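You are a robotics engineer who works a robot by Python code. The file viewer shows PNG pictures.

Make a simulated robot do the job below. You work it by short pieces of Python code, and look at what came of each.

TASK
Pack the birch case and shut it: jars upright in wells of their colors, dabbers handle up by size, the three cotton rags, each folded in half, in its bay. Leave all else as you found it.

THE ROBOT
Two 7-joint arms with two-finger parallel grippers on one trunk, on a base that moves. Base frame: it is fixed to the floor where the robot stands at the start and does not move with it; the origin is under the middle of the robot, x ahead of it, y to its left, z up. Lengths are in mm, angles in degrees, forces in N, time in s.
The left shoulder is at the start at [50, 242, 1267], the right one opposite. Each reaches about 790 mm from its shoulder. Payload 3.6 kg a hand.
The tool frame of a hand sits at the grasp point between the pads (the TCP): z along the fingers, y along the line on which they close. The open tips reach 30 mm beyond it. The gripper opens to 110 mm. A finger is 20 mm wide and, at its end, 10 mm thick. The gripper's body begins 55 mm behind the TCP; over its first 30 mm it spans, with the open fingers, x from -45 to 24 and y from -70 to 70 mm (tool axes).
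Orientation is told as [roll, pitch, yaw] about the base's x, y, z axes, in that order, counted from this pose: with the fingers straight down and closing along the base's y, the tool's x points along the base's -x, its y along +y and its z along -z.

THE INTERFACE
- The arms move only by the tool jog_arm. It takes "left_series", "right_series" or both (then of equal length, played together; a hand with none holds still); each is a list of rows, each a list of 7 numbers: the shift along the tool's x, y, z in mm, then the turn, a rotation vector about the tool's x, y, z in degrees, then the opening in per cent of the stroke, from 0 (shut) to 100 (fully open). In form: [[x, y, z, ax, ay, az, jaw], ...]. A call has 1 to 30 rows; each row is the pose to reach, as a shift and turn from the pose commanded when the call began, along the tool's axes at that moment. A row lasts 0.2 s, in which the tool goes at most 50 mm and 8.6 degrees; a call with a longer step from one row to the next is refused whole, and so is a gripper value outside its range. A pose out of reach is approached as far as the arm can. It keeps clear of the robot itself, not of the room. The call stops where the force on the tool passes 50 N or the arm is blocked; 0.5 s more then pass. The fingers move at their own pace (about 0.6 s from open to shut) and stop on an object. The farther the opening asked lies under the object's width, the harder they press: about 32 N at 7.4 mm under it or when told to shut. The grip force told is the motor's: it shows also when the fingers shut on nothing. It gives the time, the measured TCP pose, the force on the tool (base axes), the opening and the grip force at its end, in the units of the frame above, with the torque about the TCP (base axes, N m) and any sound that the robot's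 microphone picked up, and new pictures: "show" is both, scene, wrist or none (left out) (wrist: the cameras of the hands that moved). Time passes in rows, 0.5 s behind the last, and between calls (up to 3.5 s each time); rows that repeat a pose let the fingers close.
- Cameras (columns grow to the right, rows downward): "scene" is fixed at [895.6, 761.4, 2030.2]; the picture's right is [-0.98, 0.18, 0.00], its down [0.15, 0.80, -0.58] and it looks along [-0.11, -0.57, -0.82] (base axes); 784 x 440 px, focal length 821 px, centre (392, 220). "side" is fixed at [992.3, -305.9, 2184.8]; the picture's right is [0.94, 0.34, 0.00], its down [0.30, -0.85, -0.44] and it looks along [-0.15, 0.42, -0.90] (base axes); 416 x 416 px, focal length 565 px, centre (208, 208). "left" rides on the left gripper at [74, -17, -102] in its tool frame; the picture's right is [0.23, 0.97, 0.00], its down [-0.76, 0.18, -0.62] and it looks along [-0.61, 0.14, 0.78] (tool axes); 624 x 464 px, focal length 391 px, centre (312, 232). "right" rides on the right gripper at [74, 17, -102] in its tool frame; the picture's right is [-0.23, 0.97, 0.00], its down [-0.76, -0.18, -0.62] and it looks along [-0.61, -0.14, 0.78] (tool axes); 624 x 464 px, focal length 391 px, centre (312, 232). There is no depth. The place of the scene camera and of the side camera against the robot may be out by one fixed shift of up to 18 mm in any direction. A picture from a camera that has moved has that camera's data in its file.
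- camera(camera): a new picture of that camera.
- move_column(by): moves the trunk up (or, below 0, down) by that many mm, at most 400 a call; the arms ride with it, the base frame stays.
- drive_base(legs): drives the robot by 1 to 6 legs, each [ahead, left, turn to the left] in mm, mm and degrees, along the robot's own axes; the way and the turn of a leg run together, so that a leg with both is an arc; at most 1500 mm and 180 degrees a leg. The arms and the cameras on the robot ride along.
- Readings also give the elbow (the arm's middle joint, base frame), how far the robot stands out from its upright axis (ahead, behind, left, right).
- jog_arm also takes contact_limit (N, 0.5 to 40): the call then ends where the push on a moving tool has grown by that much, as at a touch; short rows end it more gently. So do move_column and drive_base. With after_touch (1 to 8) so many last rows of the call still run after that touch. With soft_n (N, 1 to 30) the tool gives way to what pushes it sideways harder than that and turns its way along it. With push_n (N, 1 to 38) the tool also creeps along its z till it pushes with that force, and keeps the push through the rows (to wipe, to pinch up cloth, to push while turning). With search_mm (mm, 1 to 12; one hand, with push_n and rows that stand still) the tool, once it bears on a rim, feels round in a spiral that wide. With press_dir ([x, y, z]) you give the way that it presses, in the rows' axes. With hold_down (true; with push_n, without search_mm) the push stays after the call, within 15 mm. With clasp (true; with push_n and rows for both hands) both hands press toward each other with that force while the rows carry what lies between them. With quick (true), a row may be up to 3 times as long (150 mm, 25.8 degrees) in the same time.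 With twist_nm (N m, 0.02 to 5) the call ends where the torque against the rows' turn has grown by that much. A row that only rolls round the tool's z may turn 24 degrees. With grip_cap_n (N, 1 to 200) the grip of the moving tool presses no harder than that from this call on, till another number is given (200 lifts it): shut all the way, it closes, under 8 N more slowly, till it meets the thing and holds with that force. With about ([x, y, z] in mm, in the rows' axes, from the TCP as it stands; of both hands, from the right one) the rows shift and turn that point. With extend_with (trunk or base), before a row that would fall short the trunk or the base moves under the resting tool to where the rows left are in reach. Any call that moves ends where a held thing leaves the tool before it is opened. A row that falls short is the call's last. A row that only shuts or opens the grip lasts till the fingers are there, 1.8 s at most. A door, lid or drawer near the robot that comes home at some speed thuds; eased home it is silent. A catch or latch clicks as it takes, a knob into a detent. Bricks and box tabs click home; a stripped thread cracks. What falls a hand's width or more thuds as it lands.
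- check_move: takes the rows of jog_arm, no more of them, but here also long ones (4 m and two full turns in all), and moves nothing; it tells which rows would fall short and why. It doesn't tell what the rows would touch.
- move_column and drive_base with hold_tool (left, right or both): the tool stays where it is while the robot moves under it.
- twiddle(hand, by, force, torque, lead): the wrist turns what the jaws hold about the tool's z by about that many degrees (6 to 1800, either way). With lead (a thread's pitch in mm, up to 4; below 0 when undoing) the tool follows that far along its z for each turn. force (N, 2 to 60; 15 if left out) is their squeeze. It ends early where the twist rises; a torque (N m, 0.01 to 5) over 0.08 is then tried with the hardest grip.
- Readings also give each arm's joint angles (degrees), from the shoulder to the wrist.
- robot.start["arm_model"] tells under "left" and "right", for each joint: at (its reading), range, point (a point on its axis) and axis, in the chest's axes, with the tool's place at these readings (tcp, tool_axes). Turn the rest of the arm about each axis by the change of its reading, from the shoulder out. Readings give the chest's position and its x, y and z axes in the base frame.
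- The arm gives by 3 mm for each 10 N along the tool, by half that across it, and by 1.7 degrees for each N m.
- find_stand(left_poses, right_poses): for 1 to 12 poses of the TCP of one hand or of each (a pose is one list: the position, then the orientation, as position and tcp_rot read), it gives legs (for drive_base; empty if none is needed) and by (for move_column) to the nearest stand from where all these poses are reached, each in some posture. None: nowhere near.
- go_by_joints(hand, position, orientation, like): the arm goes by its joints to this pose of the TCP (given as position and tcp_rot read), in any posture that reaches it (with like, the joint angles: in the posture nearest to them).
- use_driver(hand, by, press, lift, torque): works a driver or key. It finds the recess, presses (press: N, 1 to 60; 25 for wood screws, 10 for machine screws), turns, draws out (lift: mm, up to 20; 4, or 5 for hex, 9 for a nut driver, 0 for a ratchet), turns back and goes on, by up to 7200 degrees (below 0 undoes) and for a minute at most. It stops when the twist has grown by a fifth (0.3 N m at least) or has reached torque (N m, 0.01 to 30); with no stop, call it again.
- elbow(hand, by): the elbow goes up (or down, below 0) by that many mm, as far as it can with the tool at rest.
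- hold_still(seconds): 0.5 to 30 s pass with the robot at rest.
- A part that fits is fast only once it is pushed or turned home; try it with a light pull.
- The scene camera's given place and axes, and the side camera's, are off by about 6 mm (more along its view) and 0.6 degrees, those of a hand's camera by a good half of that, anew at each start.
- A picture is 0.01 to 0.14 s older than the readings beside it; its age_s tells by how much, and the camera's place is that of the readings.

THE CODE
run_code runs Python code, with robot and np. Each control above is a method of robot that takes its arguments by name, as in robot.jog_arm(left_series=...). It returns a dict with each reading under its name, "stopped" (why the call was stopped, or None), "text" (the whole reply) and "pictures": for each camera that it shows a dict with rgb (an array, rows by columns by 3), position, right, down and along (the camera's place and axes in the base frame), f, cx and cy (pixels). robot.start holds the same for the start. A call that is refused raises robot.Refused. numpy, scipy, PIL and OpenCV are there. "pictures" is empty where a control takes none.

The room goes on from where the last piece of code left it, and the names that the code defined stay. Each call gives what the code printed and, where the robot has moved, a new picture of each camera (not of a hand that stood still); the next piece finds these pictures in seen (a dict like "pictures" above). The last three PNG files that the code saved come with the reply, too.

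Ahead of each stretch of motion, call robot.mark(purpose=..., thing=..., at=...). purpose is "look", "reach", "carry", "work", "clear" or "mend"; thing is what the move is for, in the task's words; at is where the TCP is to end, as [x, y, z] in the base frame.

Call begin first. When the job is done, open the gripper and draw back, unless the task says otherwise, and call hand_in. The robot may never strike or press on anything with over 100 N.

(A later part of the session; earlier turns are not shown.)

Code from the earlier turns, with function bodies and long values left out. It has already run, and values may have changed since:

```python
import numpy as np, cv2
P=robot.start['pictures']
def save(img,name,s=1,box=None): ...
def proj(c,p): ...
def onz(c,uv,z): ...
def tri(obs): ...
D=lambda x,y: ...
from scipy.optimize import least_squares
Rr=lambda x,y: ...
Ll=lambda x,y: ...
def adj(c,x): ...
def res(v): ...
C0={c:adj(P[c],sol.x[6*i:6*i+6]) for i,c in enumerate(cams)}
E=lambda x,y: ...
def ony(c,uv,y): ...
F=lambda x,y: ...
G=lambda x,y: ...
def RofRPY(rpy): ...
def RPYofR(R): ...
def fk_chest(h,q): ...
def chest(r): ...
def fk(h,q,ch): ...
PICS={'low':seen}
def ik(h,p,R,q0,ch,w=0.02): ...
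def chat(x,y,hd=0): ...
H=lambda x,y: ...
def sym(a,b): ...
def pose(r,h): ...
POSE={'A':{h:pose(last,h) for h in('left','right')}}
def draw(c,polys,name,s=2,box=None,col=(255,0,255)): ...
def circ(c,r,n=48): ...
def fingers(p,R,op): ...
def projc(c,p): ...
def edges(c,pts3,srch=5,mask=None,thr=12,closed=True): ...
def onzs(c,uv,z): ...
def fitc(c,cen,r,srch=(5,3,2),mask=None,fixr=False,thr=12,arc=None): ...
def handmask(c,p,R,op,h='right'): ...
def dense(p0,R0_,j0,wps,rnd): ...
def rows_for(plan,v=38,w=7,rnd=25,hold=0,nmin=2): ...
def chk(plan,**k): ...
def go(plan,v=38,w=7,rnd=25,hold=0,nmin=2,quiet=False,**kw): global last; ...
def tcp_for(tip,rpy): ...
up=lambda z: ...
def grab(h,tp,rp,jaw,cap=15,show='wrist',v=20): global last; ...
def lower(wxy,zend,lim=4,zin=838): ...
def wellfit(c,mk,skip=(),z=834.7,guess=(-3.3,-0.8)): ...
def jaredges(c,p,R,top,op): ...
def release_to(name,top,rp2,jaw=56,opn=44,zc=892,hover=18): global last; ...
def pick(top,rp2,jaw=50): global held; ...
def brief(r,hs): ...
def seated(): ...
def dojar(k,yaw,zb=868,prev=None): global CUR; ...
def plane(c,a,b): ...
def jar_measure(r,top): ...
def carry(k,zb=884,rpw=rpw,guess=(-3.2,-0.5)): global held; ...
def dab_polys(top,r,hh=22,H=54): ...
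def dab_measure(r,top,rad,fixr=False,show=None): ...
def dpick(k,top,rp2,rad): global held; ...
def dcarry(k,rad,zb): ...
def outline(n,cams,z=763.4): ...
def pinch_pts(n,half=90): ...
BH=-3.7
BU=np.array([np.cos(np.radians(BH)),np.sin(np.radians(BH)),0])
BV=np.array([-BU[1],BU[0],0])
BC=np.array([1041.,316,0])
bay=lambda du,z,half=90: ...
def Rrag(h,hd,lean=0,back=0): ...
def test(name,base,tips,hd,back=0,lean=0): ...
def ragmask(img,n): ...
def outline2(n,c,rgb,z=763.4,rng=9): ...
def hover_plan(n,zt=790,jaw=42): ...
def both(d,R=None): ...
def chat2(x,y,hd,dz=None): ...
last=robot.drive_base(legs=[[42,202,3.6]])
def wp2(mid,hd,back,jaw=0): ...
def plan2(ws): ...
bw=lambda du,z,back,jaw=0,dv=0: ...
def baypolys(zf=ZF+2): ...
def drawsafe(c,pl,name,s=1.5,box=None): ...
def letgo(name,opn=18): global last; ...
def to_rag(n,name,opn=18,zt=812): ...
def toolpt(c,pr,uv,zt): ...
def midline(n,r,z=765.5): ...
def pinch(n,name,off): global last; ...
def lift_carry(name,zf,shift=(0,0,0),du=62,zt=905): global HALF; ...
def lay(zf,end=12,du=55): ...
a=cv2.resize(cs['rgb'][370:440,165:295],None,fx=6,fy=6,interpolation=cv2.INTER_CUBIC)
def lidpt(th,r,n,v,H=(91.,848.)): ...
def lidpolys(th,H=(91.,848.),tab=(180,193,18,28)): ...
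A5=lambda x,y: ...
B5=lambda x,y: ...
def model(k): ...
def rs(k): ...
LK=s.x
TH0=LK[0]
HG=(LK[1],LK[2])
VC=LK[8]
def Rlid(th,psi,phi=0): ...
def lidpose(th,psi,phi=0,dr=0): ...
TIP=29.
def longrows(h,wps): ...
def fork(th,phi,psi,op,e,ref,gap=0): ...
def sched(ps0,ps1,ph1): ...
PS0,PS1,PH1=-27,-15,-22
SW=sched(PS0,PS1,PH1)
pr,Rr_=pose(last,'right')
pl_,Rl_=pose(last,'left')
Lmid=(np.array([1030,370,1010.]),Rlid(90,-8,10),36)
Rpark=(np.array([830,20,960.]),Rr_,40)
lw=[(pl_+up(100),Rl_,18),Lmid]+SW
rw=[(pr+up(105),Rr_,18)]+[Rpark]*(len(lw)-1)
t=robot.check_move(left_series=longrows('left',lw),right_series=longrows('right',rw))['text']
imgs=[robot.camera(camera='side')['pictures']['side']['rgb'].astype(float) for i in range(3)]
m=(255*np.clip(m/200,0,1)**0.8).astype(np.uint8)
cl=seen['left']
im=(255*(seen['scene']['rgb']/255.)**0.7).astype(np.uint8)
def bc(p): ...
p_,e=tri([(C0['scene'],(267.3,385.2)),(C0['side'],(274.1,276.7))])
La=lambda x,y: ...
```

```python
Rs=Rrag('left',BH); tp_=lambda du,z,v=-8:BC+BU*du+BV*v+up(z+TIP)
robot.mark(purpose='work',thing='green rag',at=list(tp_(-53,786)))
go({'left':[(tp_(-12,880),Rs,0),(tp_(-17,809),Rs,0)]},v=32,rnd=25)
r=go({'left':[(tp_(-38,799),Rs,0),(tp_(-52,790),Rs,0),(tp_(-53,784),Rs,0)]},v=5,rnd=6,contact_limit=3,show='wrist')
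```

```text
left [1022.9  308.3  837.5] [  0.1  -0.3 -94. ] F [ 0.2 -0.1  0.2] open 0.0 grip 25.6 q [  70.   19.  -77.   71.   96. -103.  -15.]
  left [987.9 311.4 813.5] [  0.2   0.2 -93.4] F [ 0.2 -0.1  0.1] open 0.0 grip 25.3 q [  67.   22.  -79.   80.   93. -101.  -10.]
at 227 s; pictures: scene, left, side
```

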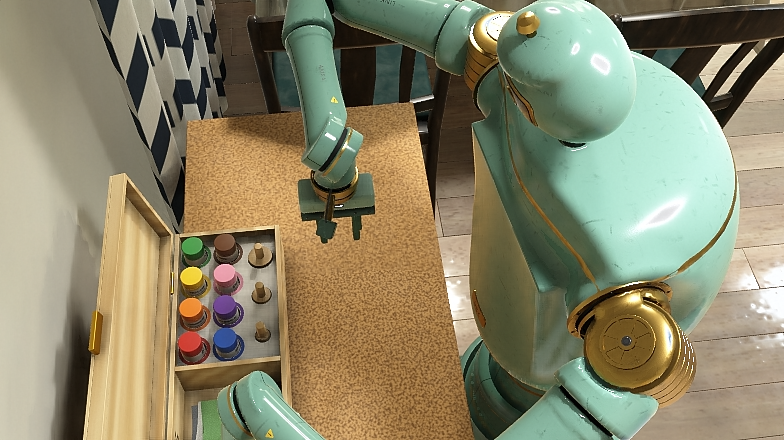

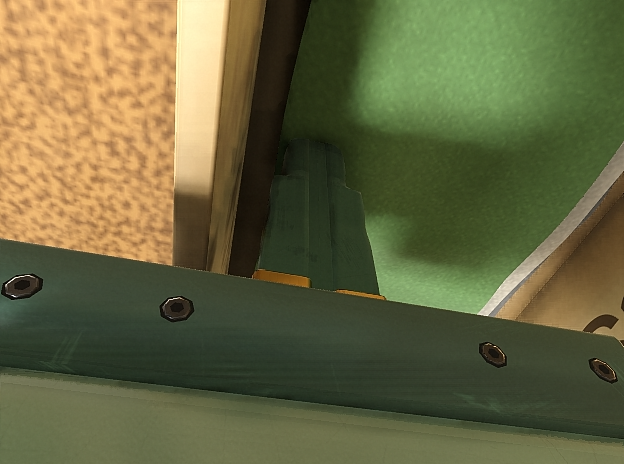

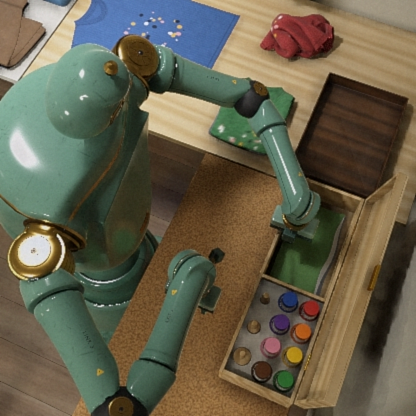

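```python
pl_,Rl_=pose(last,'left')
robot.mark(purpose='reach',thing='lid of the case',at=list(SW[1][0]))
r=go({'left':[(pl_+[3,0,100],Rl_,0),(np.array([1030,345,1020.]),Rlid(90,-10,10),36)]},v=32,rnd=25,show='wrist')
cl=r['pictures']['left']; PICS['g6']=r['pictures']
im=(255*(cl['rgb']/255.)**0.7).astype(np.uint8); save(im,'a.png',3.5,(150,0,410,210))
imgs=[robot.camera(camera='side')['pictures']['side']['rgb'].astype(float) for i in range(3)]
m=np.mean(imgs,0); m=(255*np.clip(m/200,0,1)**0.7).astype(np.uint8); save(m,'b.png',7,(260,185,360,300))
```

```text
left [1030.3  345.2 1019.8] [ 10.1  -9.7 -95.6] F [0.3 0.  0. ] open 35.6 grip 0.1 q [  84.   34.  -68.   91.  113. -110.   -9.]
at 229 s; pictures: scene, left, side, a.png, b.png
```

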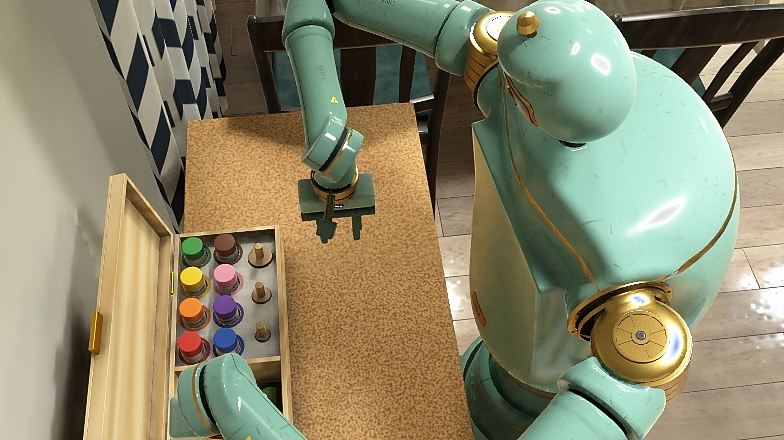

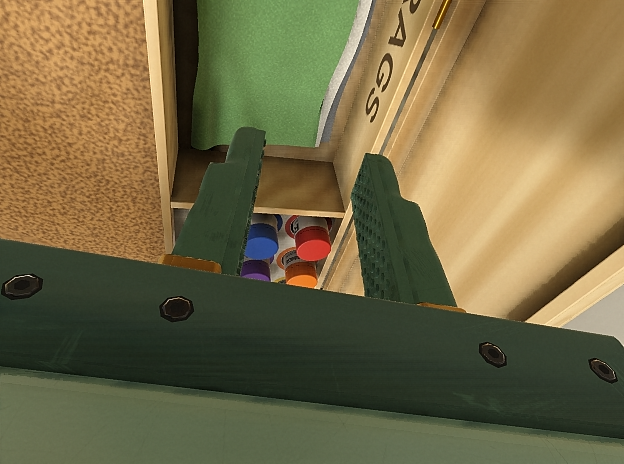

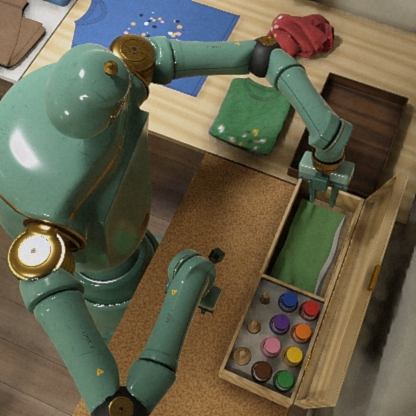

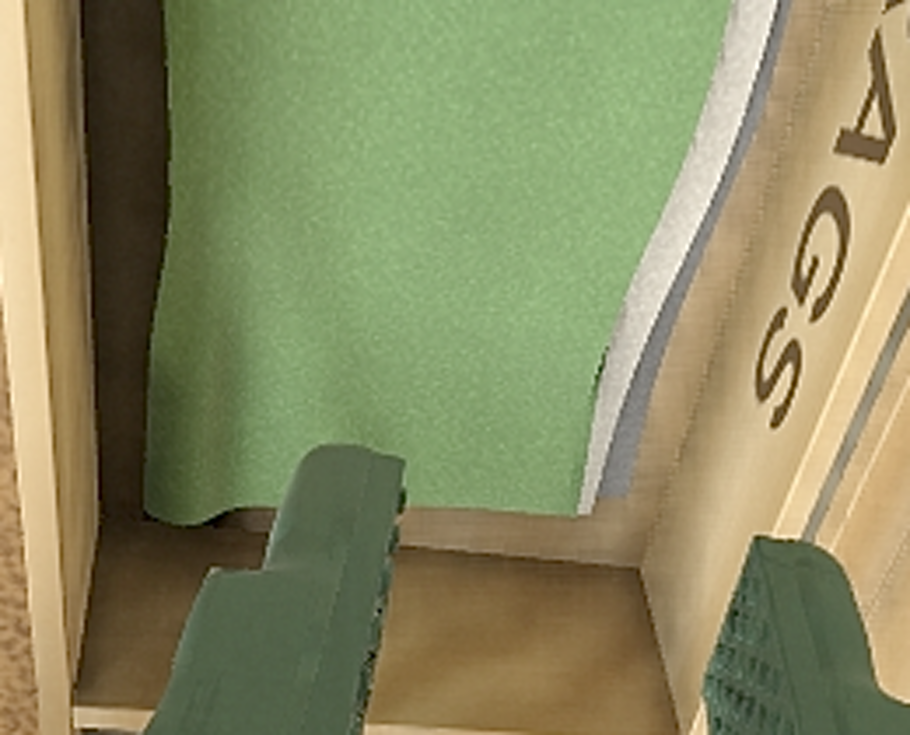

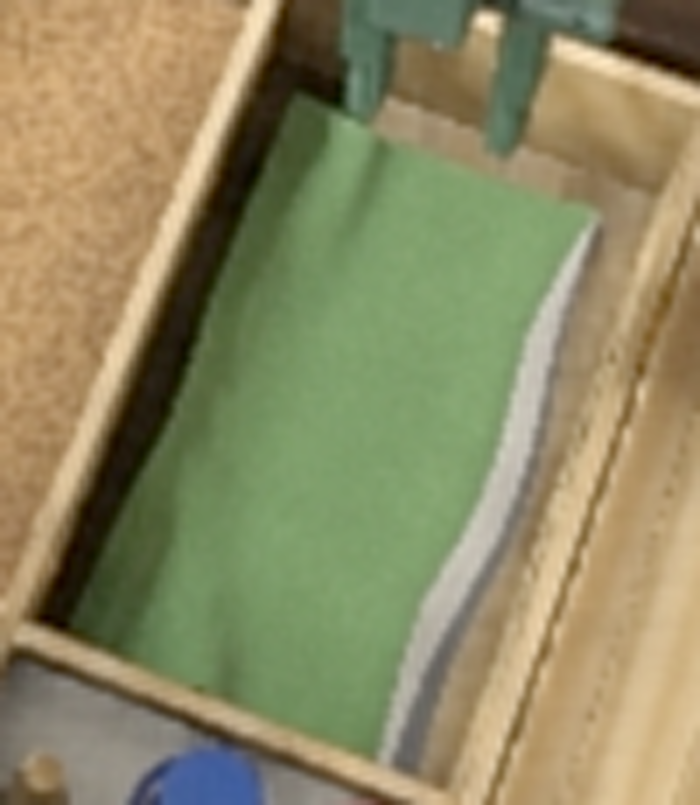

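```python
plan={'left':[SW[0]]}; t=chk(plan,v=30)
r=go(plan,v=30,show='wrist'); PICS['l1']=r['pictures']; POSE['l1']={'left':pose(r,'left')}
def lidpolys2(th):
    R_,n0,N_,L,tr,t0,t1,tl=LK[4],LK[5],LK[6],LK[7],LK[9],LK[10],LK[11],LK[12]; out=[]
    for r_,n in((R_,n0),(R_,N_),(LK[3],n0)): out.append(np.array([lidpt(th,r_,n,v,HG) for v in np.linspace(VC-L,VC+L,60)]))
    for r_ in(R_,tr): out.append(np.array([lidpt(th,r_,n,VC+v,HG) for n,v in((t0,-tl),(t1,-tl),(t1,tl),(t0,tl),(t0,-tl))]))
    return out
drawsafe(r['pictures']['left'],lidpolys2(TH0),'a.png',3,(180,0,520,300))
```

```text
every row is in reach
  left [1150.9  191.1 1076.7] [  31.6  -23.5 -107.5] F [ 0.1 -0.4  0.5] open 42.8 grip 0.0 q [ 85.   7. -57.  59.  93. -84. -36.]
at 232 s; pictures: scene, left, side, a.png
```

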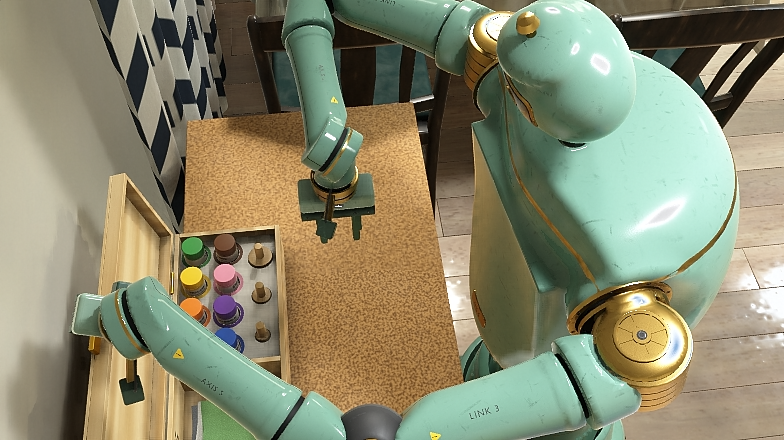

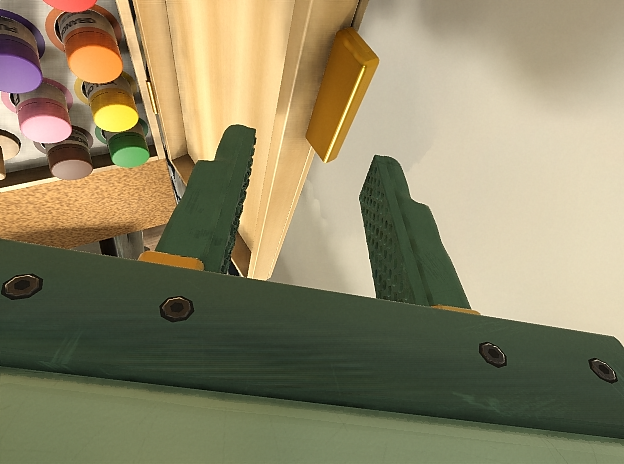

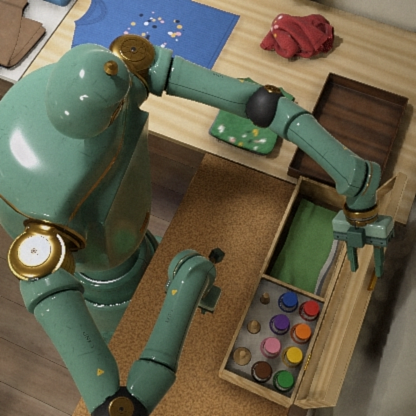

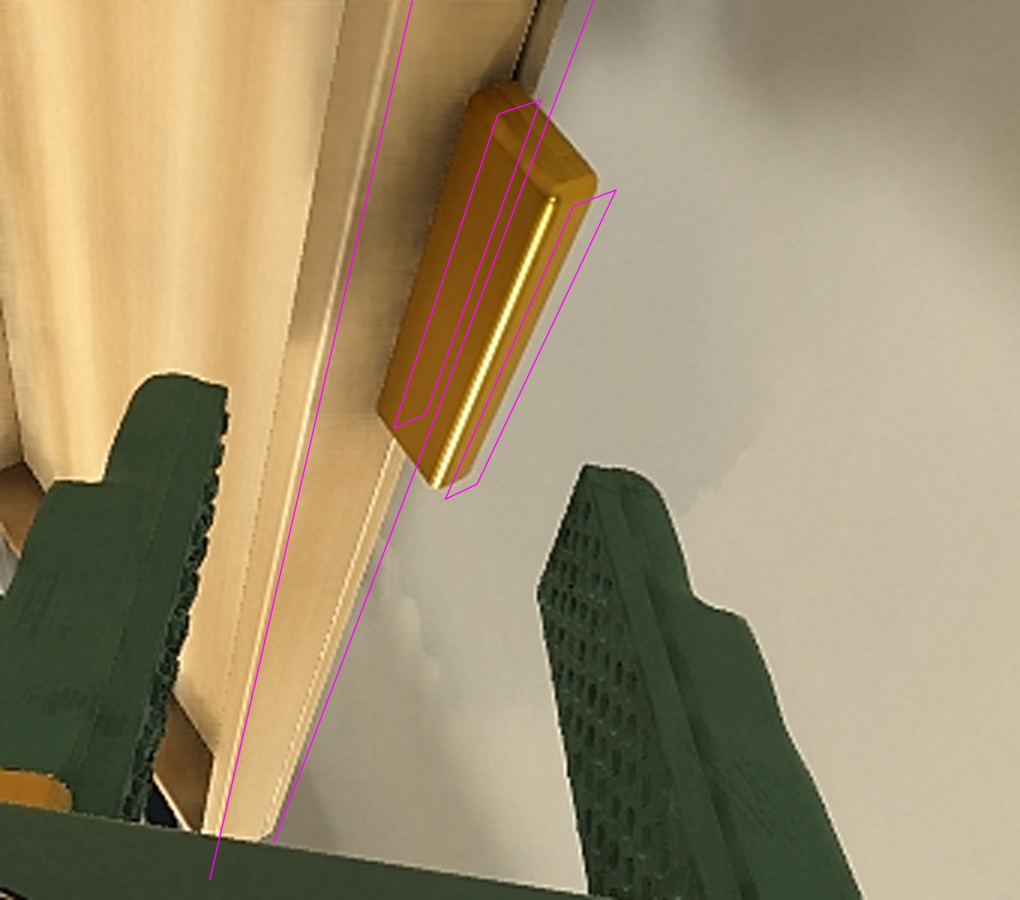

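```python
c=PICS['l1']['left']; p,R=POSE['l1']['left']; Z=lambda x,y:np.array([180+x/3,y/3]); op=42.8
fo=[([9.7,-op/2-1.2,29],Z(226,387)),([9.7,op/2+1.2,29],Z(587,465)),([-9.7,op/2+0.5,29],Z(538,597))]
s=least_squares(lambda d:np.r_[np.concatenate([proj(adj(c,np.r_[d,0,0,0]),p+R@np.array(q))-uv for q,uv in fo])/1.0,d/3.5],[0,0,0]); print('cam shift (tool)',R.T@s.x,s.fun)
cc=adj(c,np.r_[s.x,0,0,0])
def tabm(k):
    r0,r1,n0,n1,vc=k; f=lambda r_,n,v:lidpt(TH0,r_,n,vc+v,HG)
    return [(f(r1,n0,29.7),Z(551,202)),(f(r1,n1,29.7),Z(600,183)),(f(r1,n0,-29.7),Z(433,493)),(f(r1,n1,-29.7),Z(473,477)),(f(r0,n0,29.7),Z(468,97)),(f(r0,n0,-29.7),Z(376,413)),(f(r0,n1,29.7),Z(516,78))]
for nm,cam in(('raw',c),('finger-based',cc)):
    s2=least_squares(lambda k:np.concatenate([proj(cam,q)-uv for q,uv in tabm(k)]),[183,198,18,24,VC]); print(nm,s2.x,s2.cost)
```

```text
cam shift (tool) [-3.8  2.1  0.1] [-0.2  0.5  0.7  0.6 -0.5 -1.1  0.2 -1.   0.7]
raw [ 178.5  195.7   17.8   25.2 -126.7] 2.6994408639488543
finger-based [ 181.2  198.3   18.3   25.7 -130.2] 2.6994408639487517
at 232 s; pictures: none, as the robot has not moved
```

```python
LK[10],LK[11]=18.3,25.5
SW=sched(PS0,PS1,PH1)
go({'left':[SW[1]]},v=16)
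robot.mark(purpose='work',thing='lid of the case',at=list(SW[-1][0]))
plan={'left':SW[2:6]}; t=chk(plan,v=6,w=3,rnd=0); assert 'every row' in t
r=go(plan,v=6,w=3,rnd=0,show='wrist'); PICS['l2']=r['pictures']
drawsafe(r['pictures']['left'],lidpolys2(83),'a.png',3,(200,40,460,280))
```

```text
left [1168.2  191.9 1044.6] [  31.6  -23.5 -107.5] F [0.2 0.2 0.5] open 42.8 grip 0.1 q [ 84.   4. -56.  51.  90. -79. -44.]
every row is in reach
  left [1118.3  194.4 1068.1] [  7.7 -26.8 -97. ] F [ 0.1 -0.1  0.2] open 12.9 grip 0.1 q [  90.    0.  -56.   43.  112. -105.  -27.]
at 236 s; pictures: scene, left, side, a.png
```

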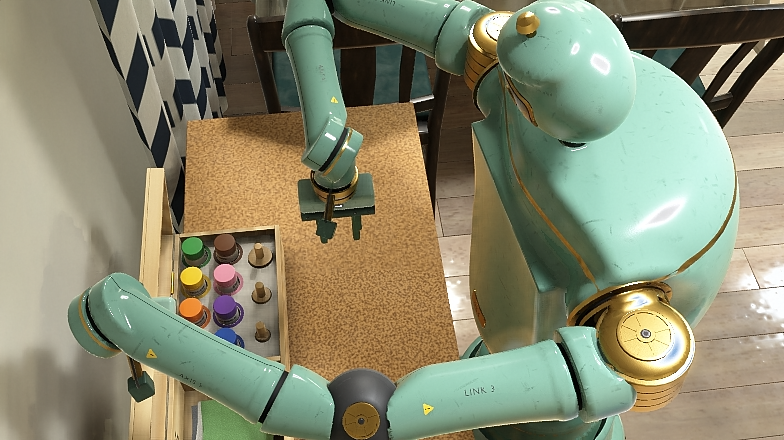

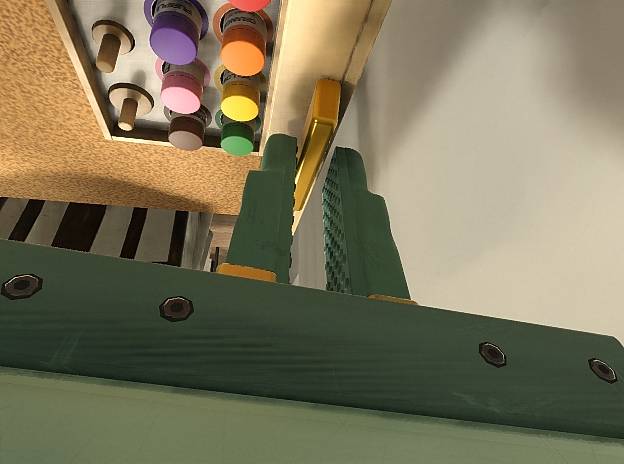

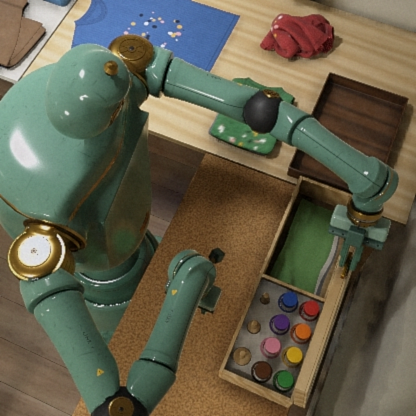

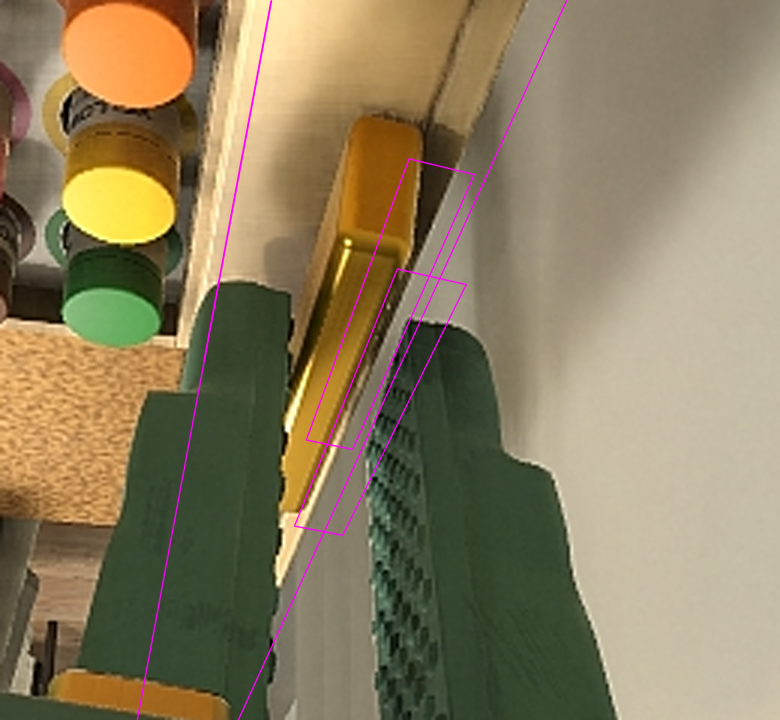

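```python
dtool=R.T@s.x
def camfix(r): 
    p,R=pose(r,'left'); return adj(r['pictures']['left'],np.r_[R@dtool,0,0,0])
cc=camfix(last); Z2=lambda x,y:np.array([200+x/3,40+y/3])
def tabm(k):
    th,dr,vc=k; f=lambda r_,n,v:lidpt(th,r_+dr,n,vc+v,HG)
    return [(f(181.2,18.3,29.7),Z2(357,113)),(f(181.2,25.7,29.7),Z2(425,122)),(f(198.3,18.3,29.7),Z2(338,241)),(f(198.3,25.7,29.7),Z2(414,255)),(f(198.3,25.7,-29.7),Z2(303,514))]
s2=least_squares(lambda k:np.concatenate([proj(cc,q)-uv for q,uv in tabm(k)]),[82,0,VC]); print(s2.x,s2.cost)
assert abs(s2.x[1])<2.5
def arc(ths,e=10.5):
    out=[]
    for th in ths:
        ph=PH1*np.clip((70-th)/70,0,1); out.append(fork(th,ph,PS1+(PS0-PS1)*max(th,0)/83,13 if ph>-6 else 16.2 if ph>-15 else 19.4,e,'i'))
    return out
plan={'left':arc(np.arange(78,11,-6))}; t=chk(plan,v=13,rnd=0); assert 'every row' in t
print(len(rows_for(plan,v=13,rnd=0)['left_series']))
r=go(plan,v=13,rnd=0,show='wrist'); PICS['l3']=r['pictures']
drawsafe(camfix(r),lidpolys2(12),'a.png',3,(200,40,460,280))
```

```text
[  81.8   -0.2 -127.4] 5.220015526645345
every row is in reach
22
  left [923.6 202.8 926.7] [  60.9   -8.2 -108.3] F [-0.9  0.3 -1. ] open 19.1 grip 1.7 q [ 48.  29. -79. 126.  16. -85.  10.]
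at 241 s; pictures: scene, left, side, a.png
```

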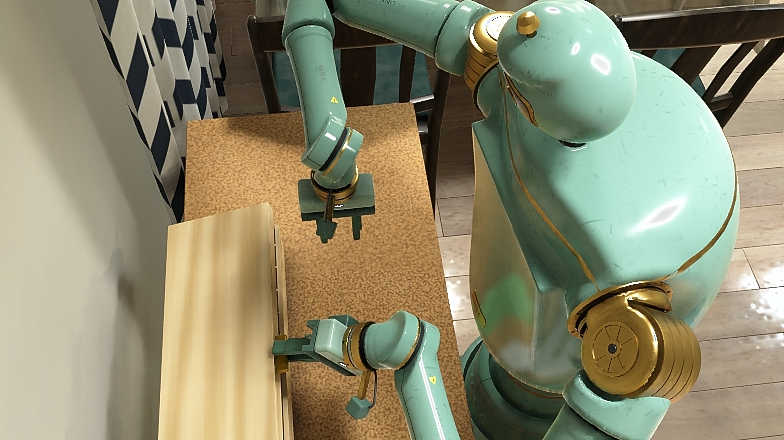

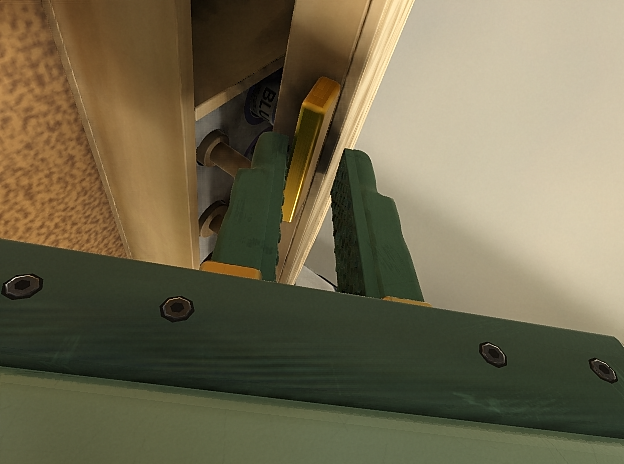

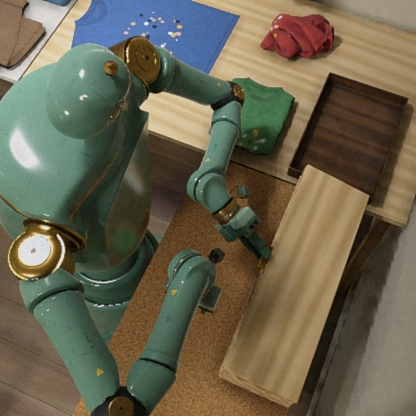

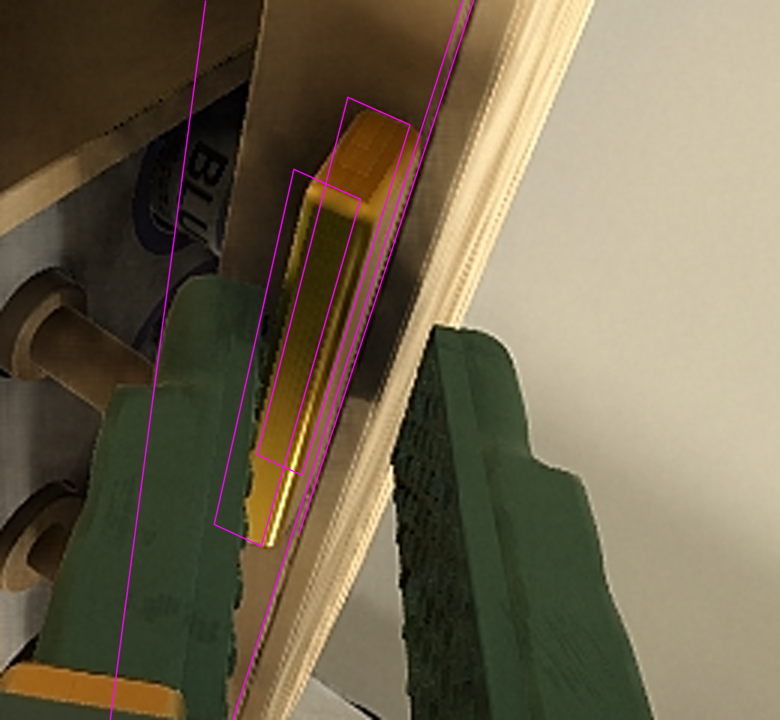

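```python
ws=arc([8,4,0]); ws=[(w[0],w[1],22.5) for w in ws]; ws.append((ws[-1][0]-up(16),ws[-1][1],22.5))
plan={'left':ws}; t=chk(plan,v=5,rnd=0); assert 'every row' in t
r=go(plan,v=5,rnd=0,contact_limit=7,show='wrist'); PICS['l4']=r['pictures']; print(r['text'][:300]); print(ws[2][0])
drawsafe(camfix(r),lidpolys2(0),'a.png',2,(60,0,520,290))
```

```text
every row is in reach
  left [911.6 202.1 871.5] [  69.    -5.7 -107.6] F [-0.7 -0.1  3. ] open 22.3 grip 0.3 q [ 41.  28. -85. 117. -10. -77.  16.]
  STOP stopped in row 15 (left hand): the force on the tool changed by as much as was asked; the commanded pose now l ['heard: thud']
time: 244.4
left_position: [911.6, 202.1, 871.5]
left_tcp_rot: [69.0, -5.7, -107.6]
left_wrist_force: [-0.7, -0.1, 3.0]
left_wrist_torque: [0.06, 0.03, 0.1]
left_opening: 22.3
left_finger_force: 0.3
left_joint angles: [40.6, 28.5, -85.4, 117.3, -9.5, -77.1, 16.1]
left_elbow: [691.0, 545.9, 957.0]
ri
[912.7 202.9 883. ]
at 244 s; pictures: scene, left, side, a.png
```

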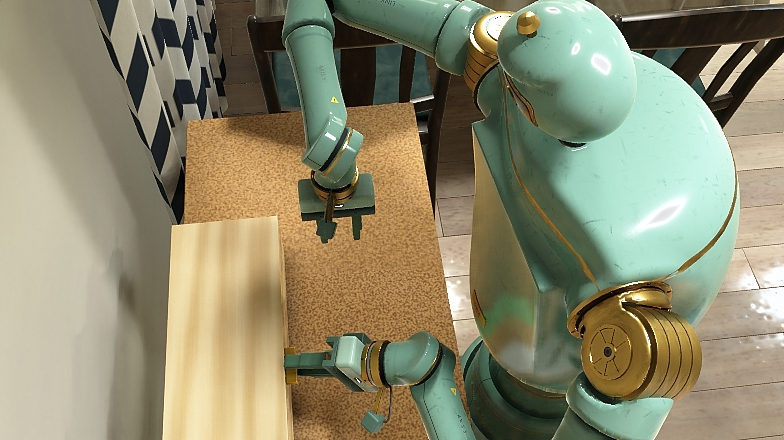

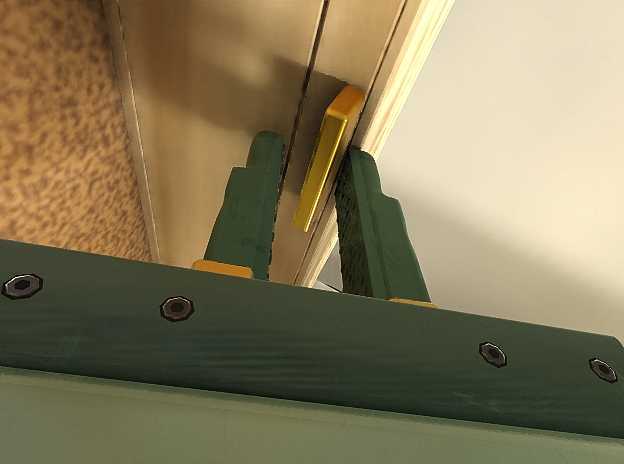

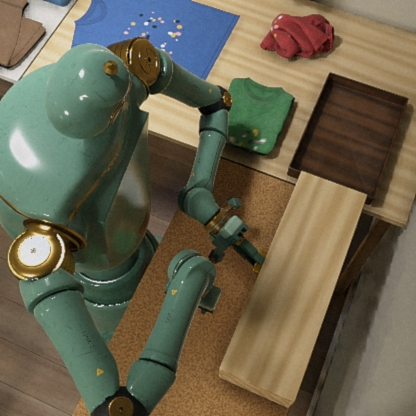

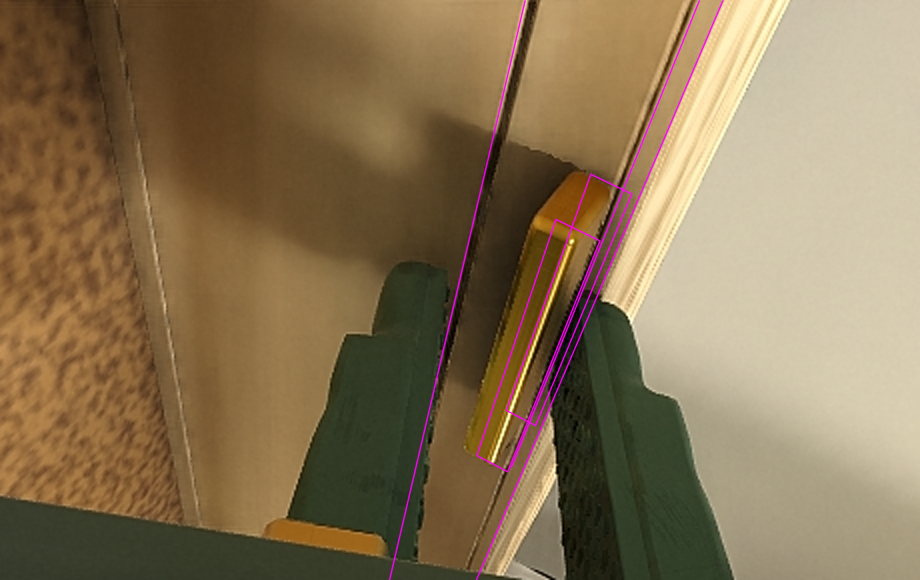

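```python
pl_,Rl_=pose(last,'left')
ws=[(pl_+up(3.5)-4*Rl_[:,2],Rl_,26),(pl_+up(4)-45*Rl_[:,2],Rl_,30),(np.array([835,250,945.]),Rlid(0,-12,-42),60)]
plan={'left':ws}; t=chk(plan,v=22,rnd=12); assert 'every row' in t
robot.mark(purpose='clear',thing='lid of the case',at=[835,250,945])
r=go(plan,v=22,rnd=12,show='both')
sd2=C0['side']|{'rgb':r['pictures']['side']['rgb']}; sc2=C0['scene']|{'rgb':r['pictures']['scene']['rgb']}
def box(z): return np.array([BC+BU*x*90.5+BV*(VC+y*278)+up(z) for x,y in((-1,-1),(1,-1),(1,1),(-1,1),(-1,-1))])
draw(sd2,[box(876),box(763.4)],'a.png',3,(190,60,416,416))
a=np.hstack([P['side']['rgb'][:200,60:416],r['pictures']['side']['rgb'][:200,60:416]]); save(a,'b.png',2)
```

```text
left hand would fall short: row 8 (row 8: joint 4 at its end (1 is at the shoulder); short by 8.0 mm and 2.0 degrees; the last pose is in reach with the trunk moved by 50.0 mm; with extend_with the robot looks for a place from which the rows are in reach)
Traceback (most recent call last):
  File "code74", line 4, in <module>
    plan={'left':ws}; t=chk(plan,v=22,rnd=12); assert 'every row' in t
                                                      ^^^^^^^^^^^^^^^^
AssertionError
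at 244 s; pictures: scene, side
```

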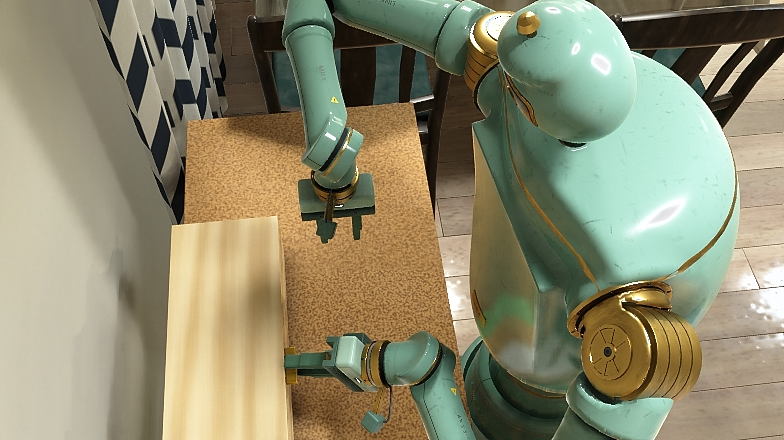

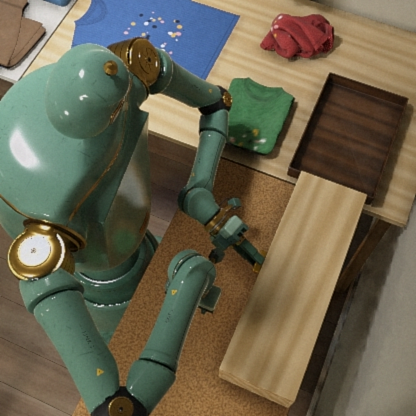

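```python
end=np.array([835,255,925.])
ws=[(pl_+up(3.5)-4*Rl_[:,2],Rl_,26),(pl_+up(4)-40*Rl_[:,2],Rl_,30),(end,Rlid(0,-5,-70),60)]
plan={'left':ws}; t=chk(plan,v=22,rnd=12); assert 'every row' in t
robot.mark(purpose='clear',thing='lid of the case',at=list(end))
r=go(plan,v=22,rnd=12,show='both')
sd2=C0['side']|{'rgb':r['pictures']['side']['rgb']}
def box(z): return np.array([BC+BU*x*90.5+BV*(VC+y*278)+up(z) for x,y in((-1,-1),(1,-1),(1,1),(-1,1),(-1,-1))])
draw(sd2,[box(876),box(763.4)],'a.png',3,(190,60,416,416))
a=np.hstack([P['side']['rgb'][:200,60:416],r['pictures']['side']['rgb'][:200,60:416]]); save(a,'b.png',2)
```

```text
every row is in reach
  left [836.1 255.3 925. ] [ 20.   -4.8 -95.4] F [0. 0. 0.] open 58.4 grip 0.0 q [  43.   23.  -60.  135.   90. -146.   38.]
Traceback (most recent call last):
  File "code75", line 7, in <module>
    sd2=C0['side']|{'rgb':r['pictures']['side']['rgb']}
                          ~~~~~~~~~~~~~^^^^^^^^
KeyError: 'side'
at 247 s; pictures: scene, left, side
```

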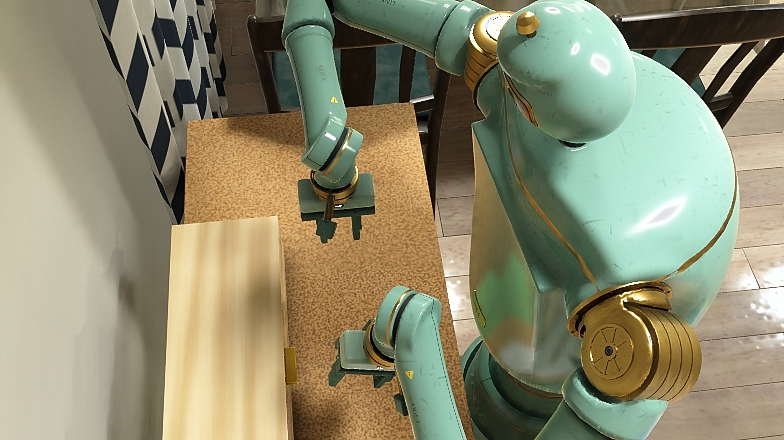

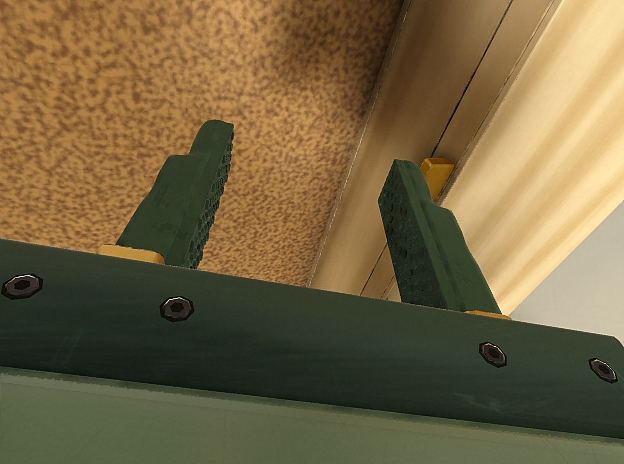

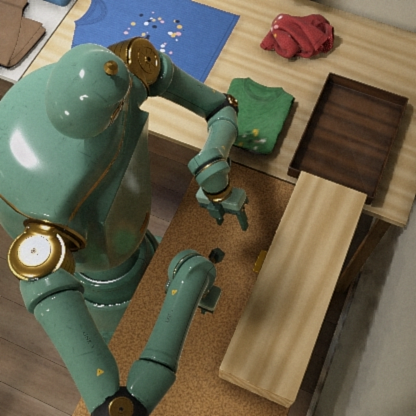

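```python
sd2=C0['side']|{'rgb':seen['side']['rgb']}
def box(z): return np.array([BC+BU*x*90.5+BV*(VC+y*278)+up(z) for x,y in((-1,-1),(1,-1),(1,1),(-1,1),(-1,-1))])
draw(sd2,[box(876)],'a.png',3,(190,140,416,416))
save(np.hstack([P['side']['rgb'][:200,60:416],seen['side']['rgb'][:200,60:416]]),'b.png',2)
```

```text
at 247 s; pictures: a.png, b.png
```

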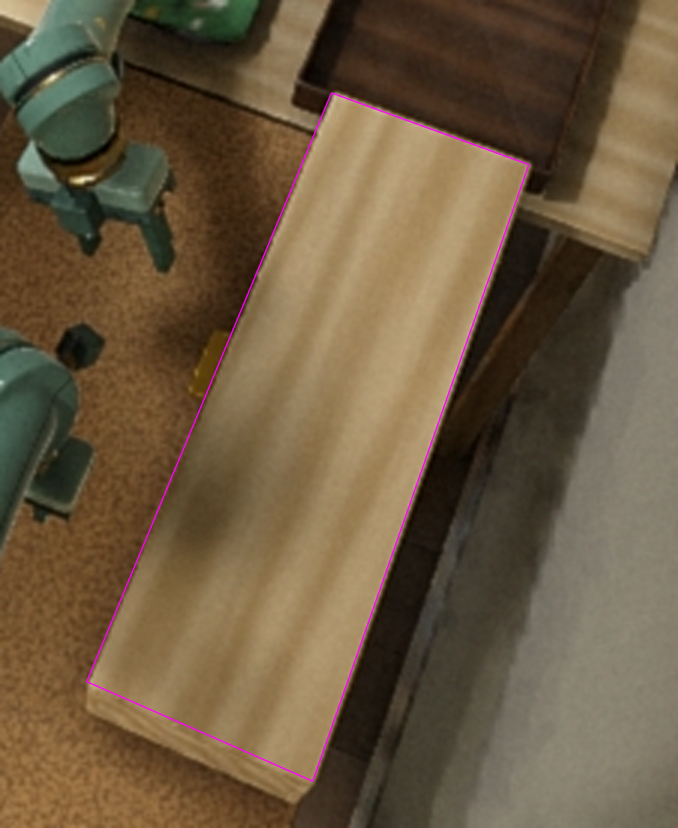

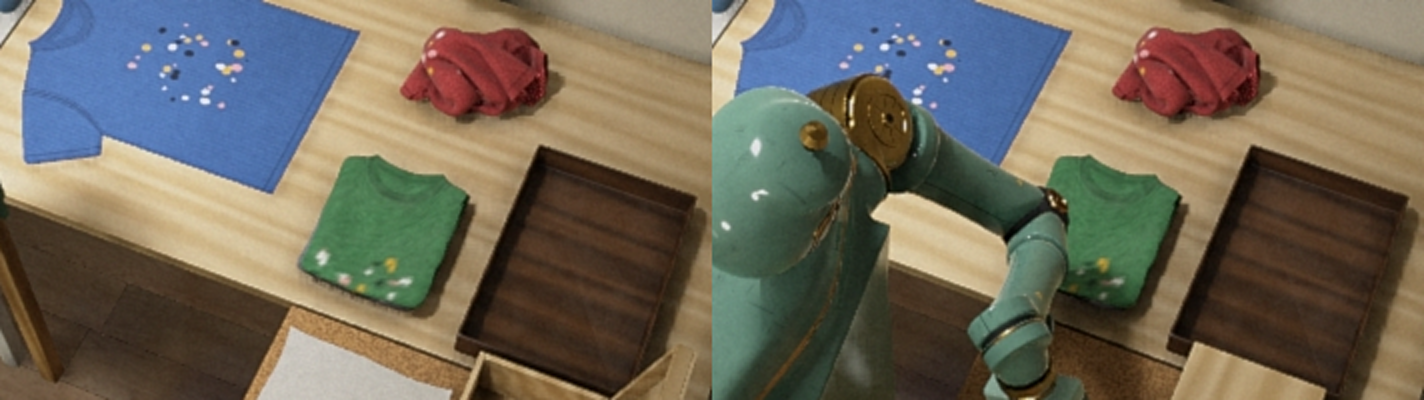

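Request:
hand_in()

```text
Handed in.
```

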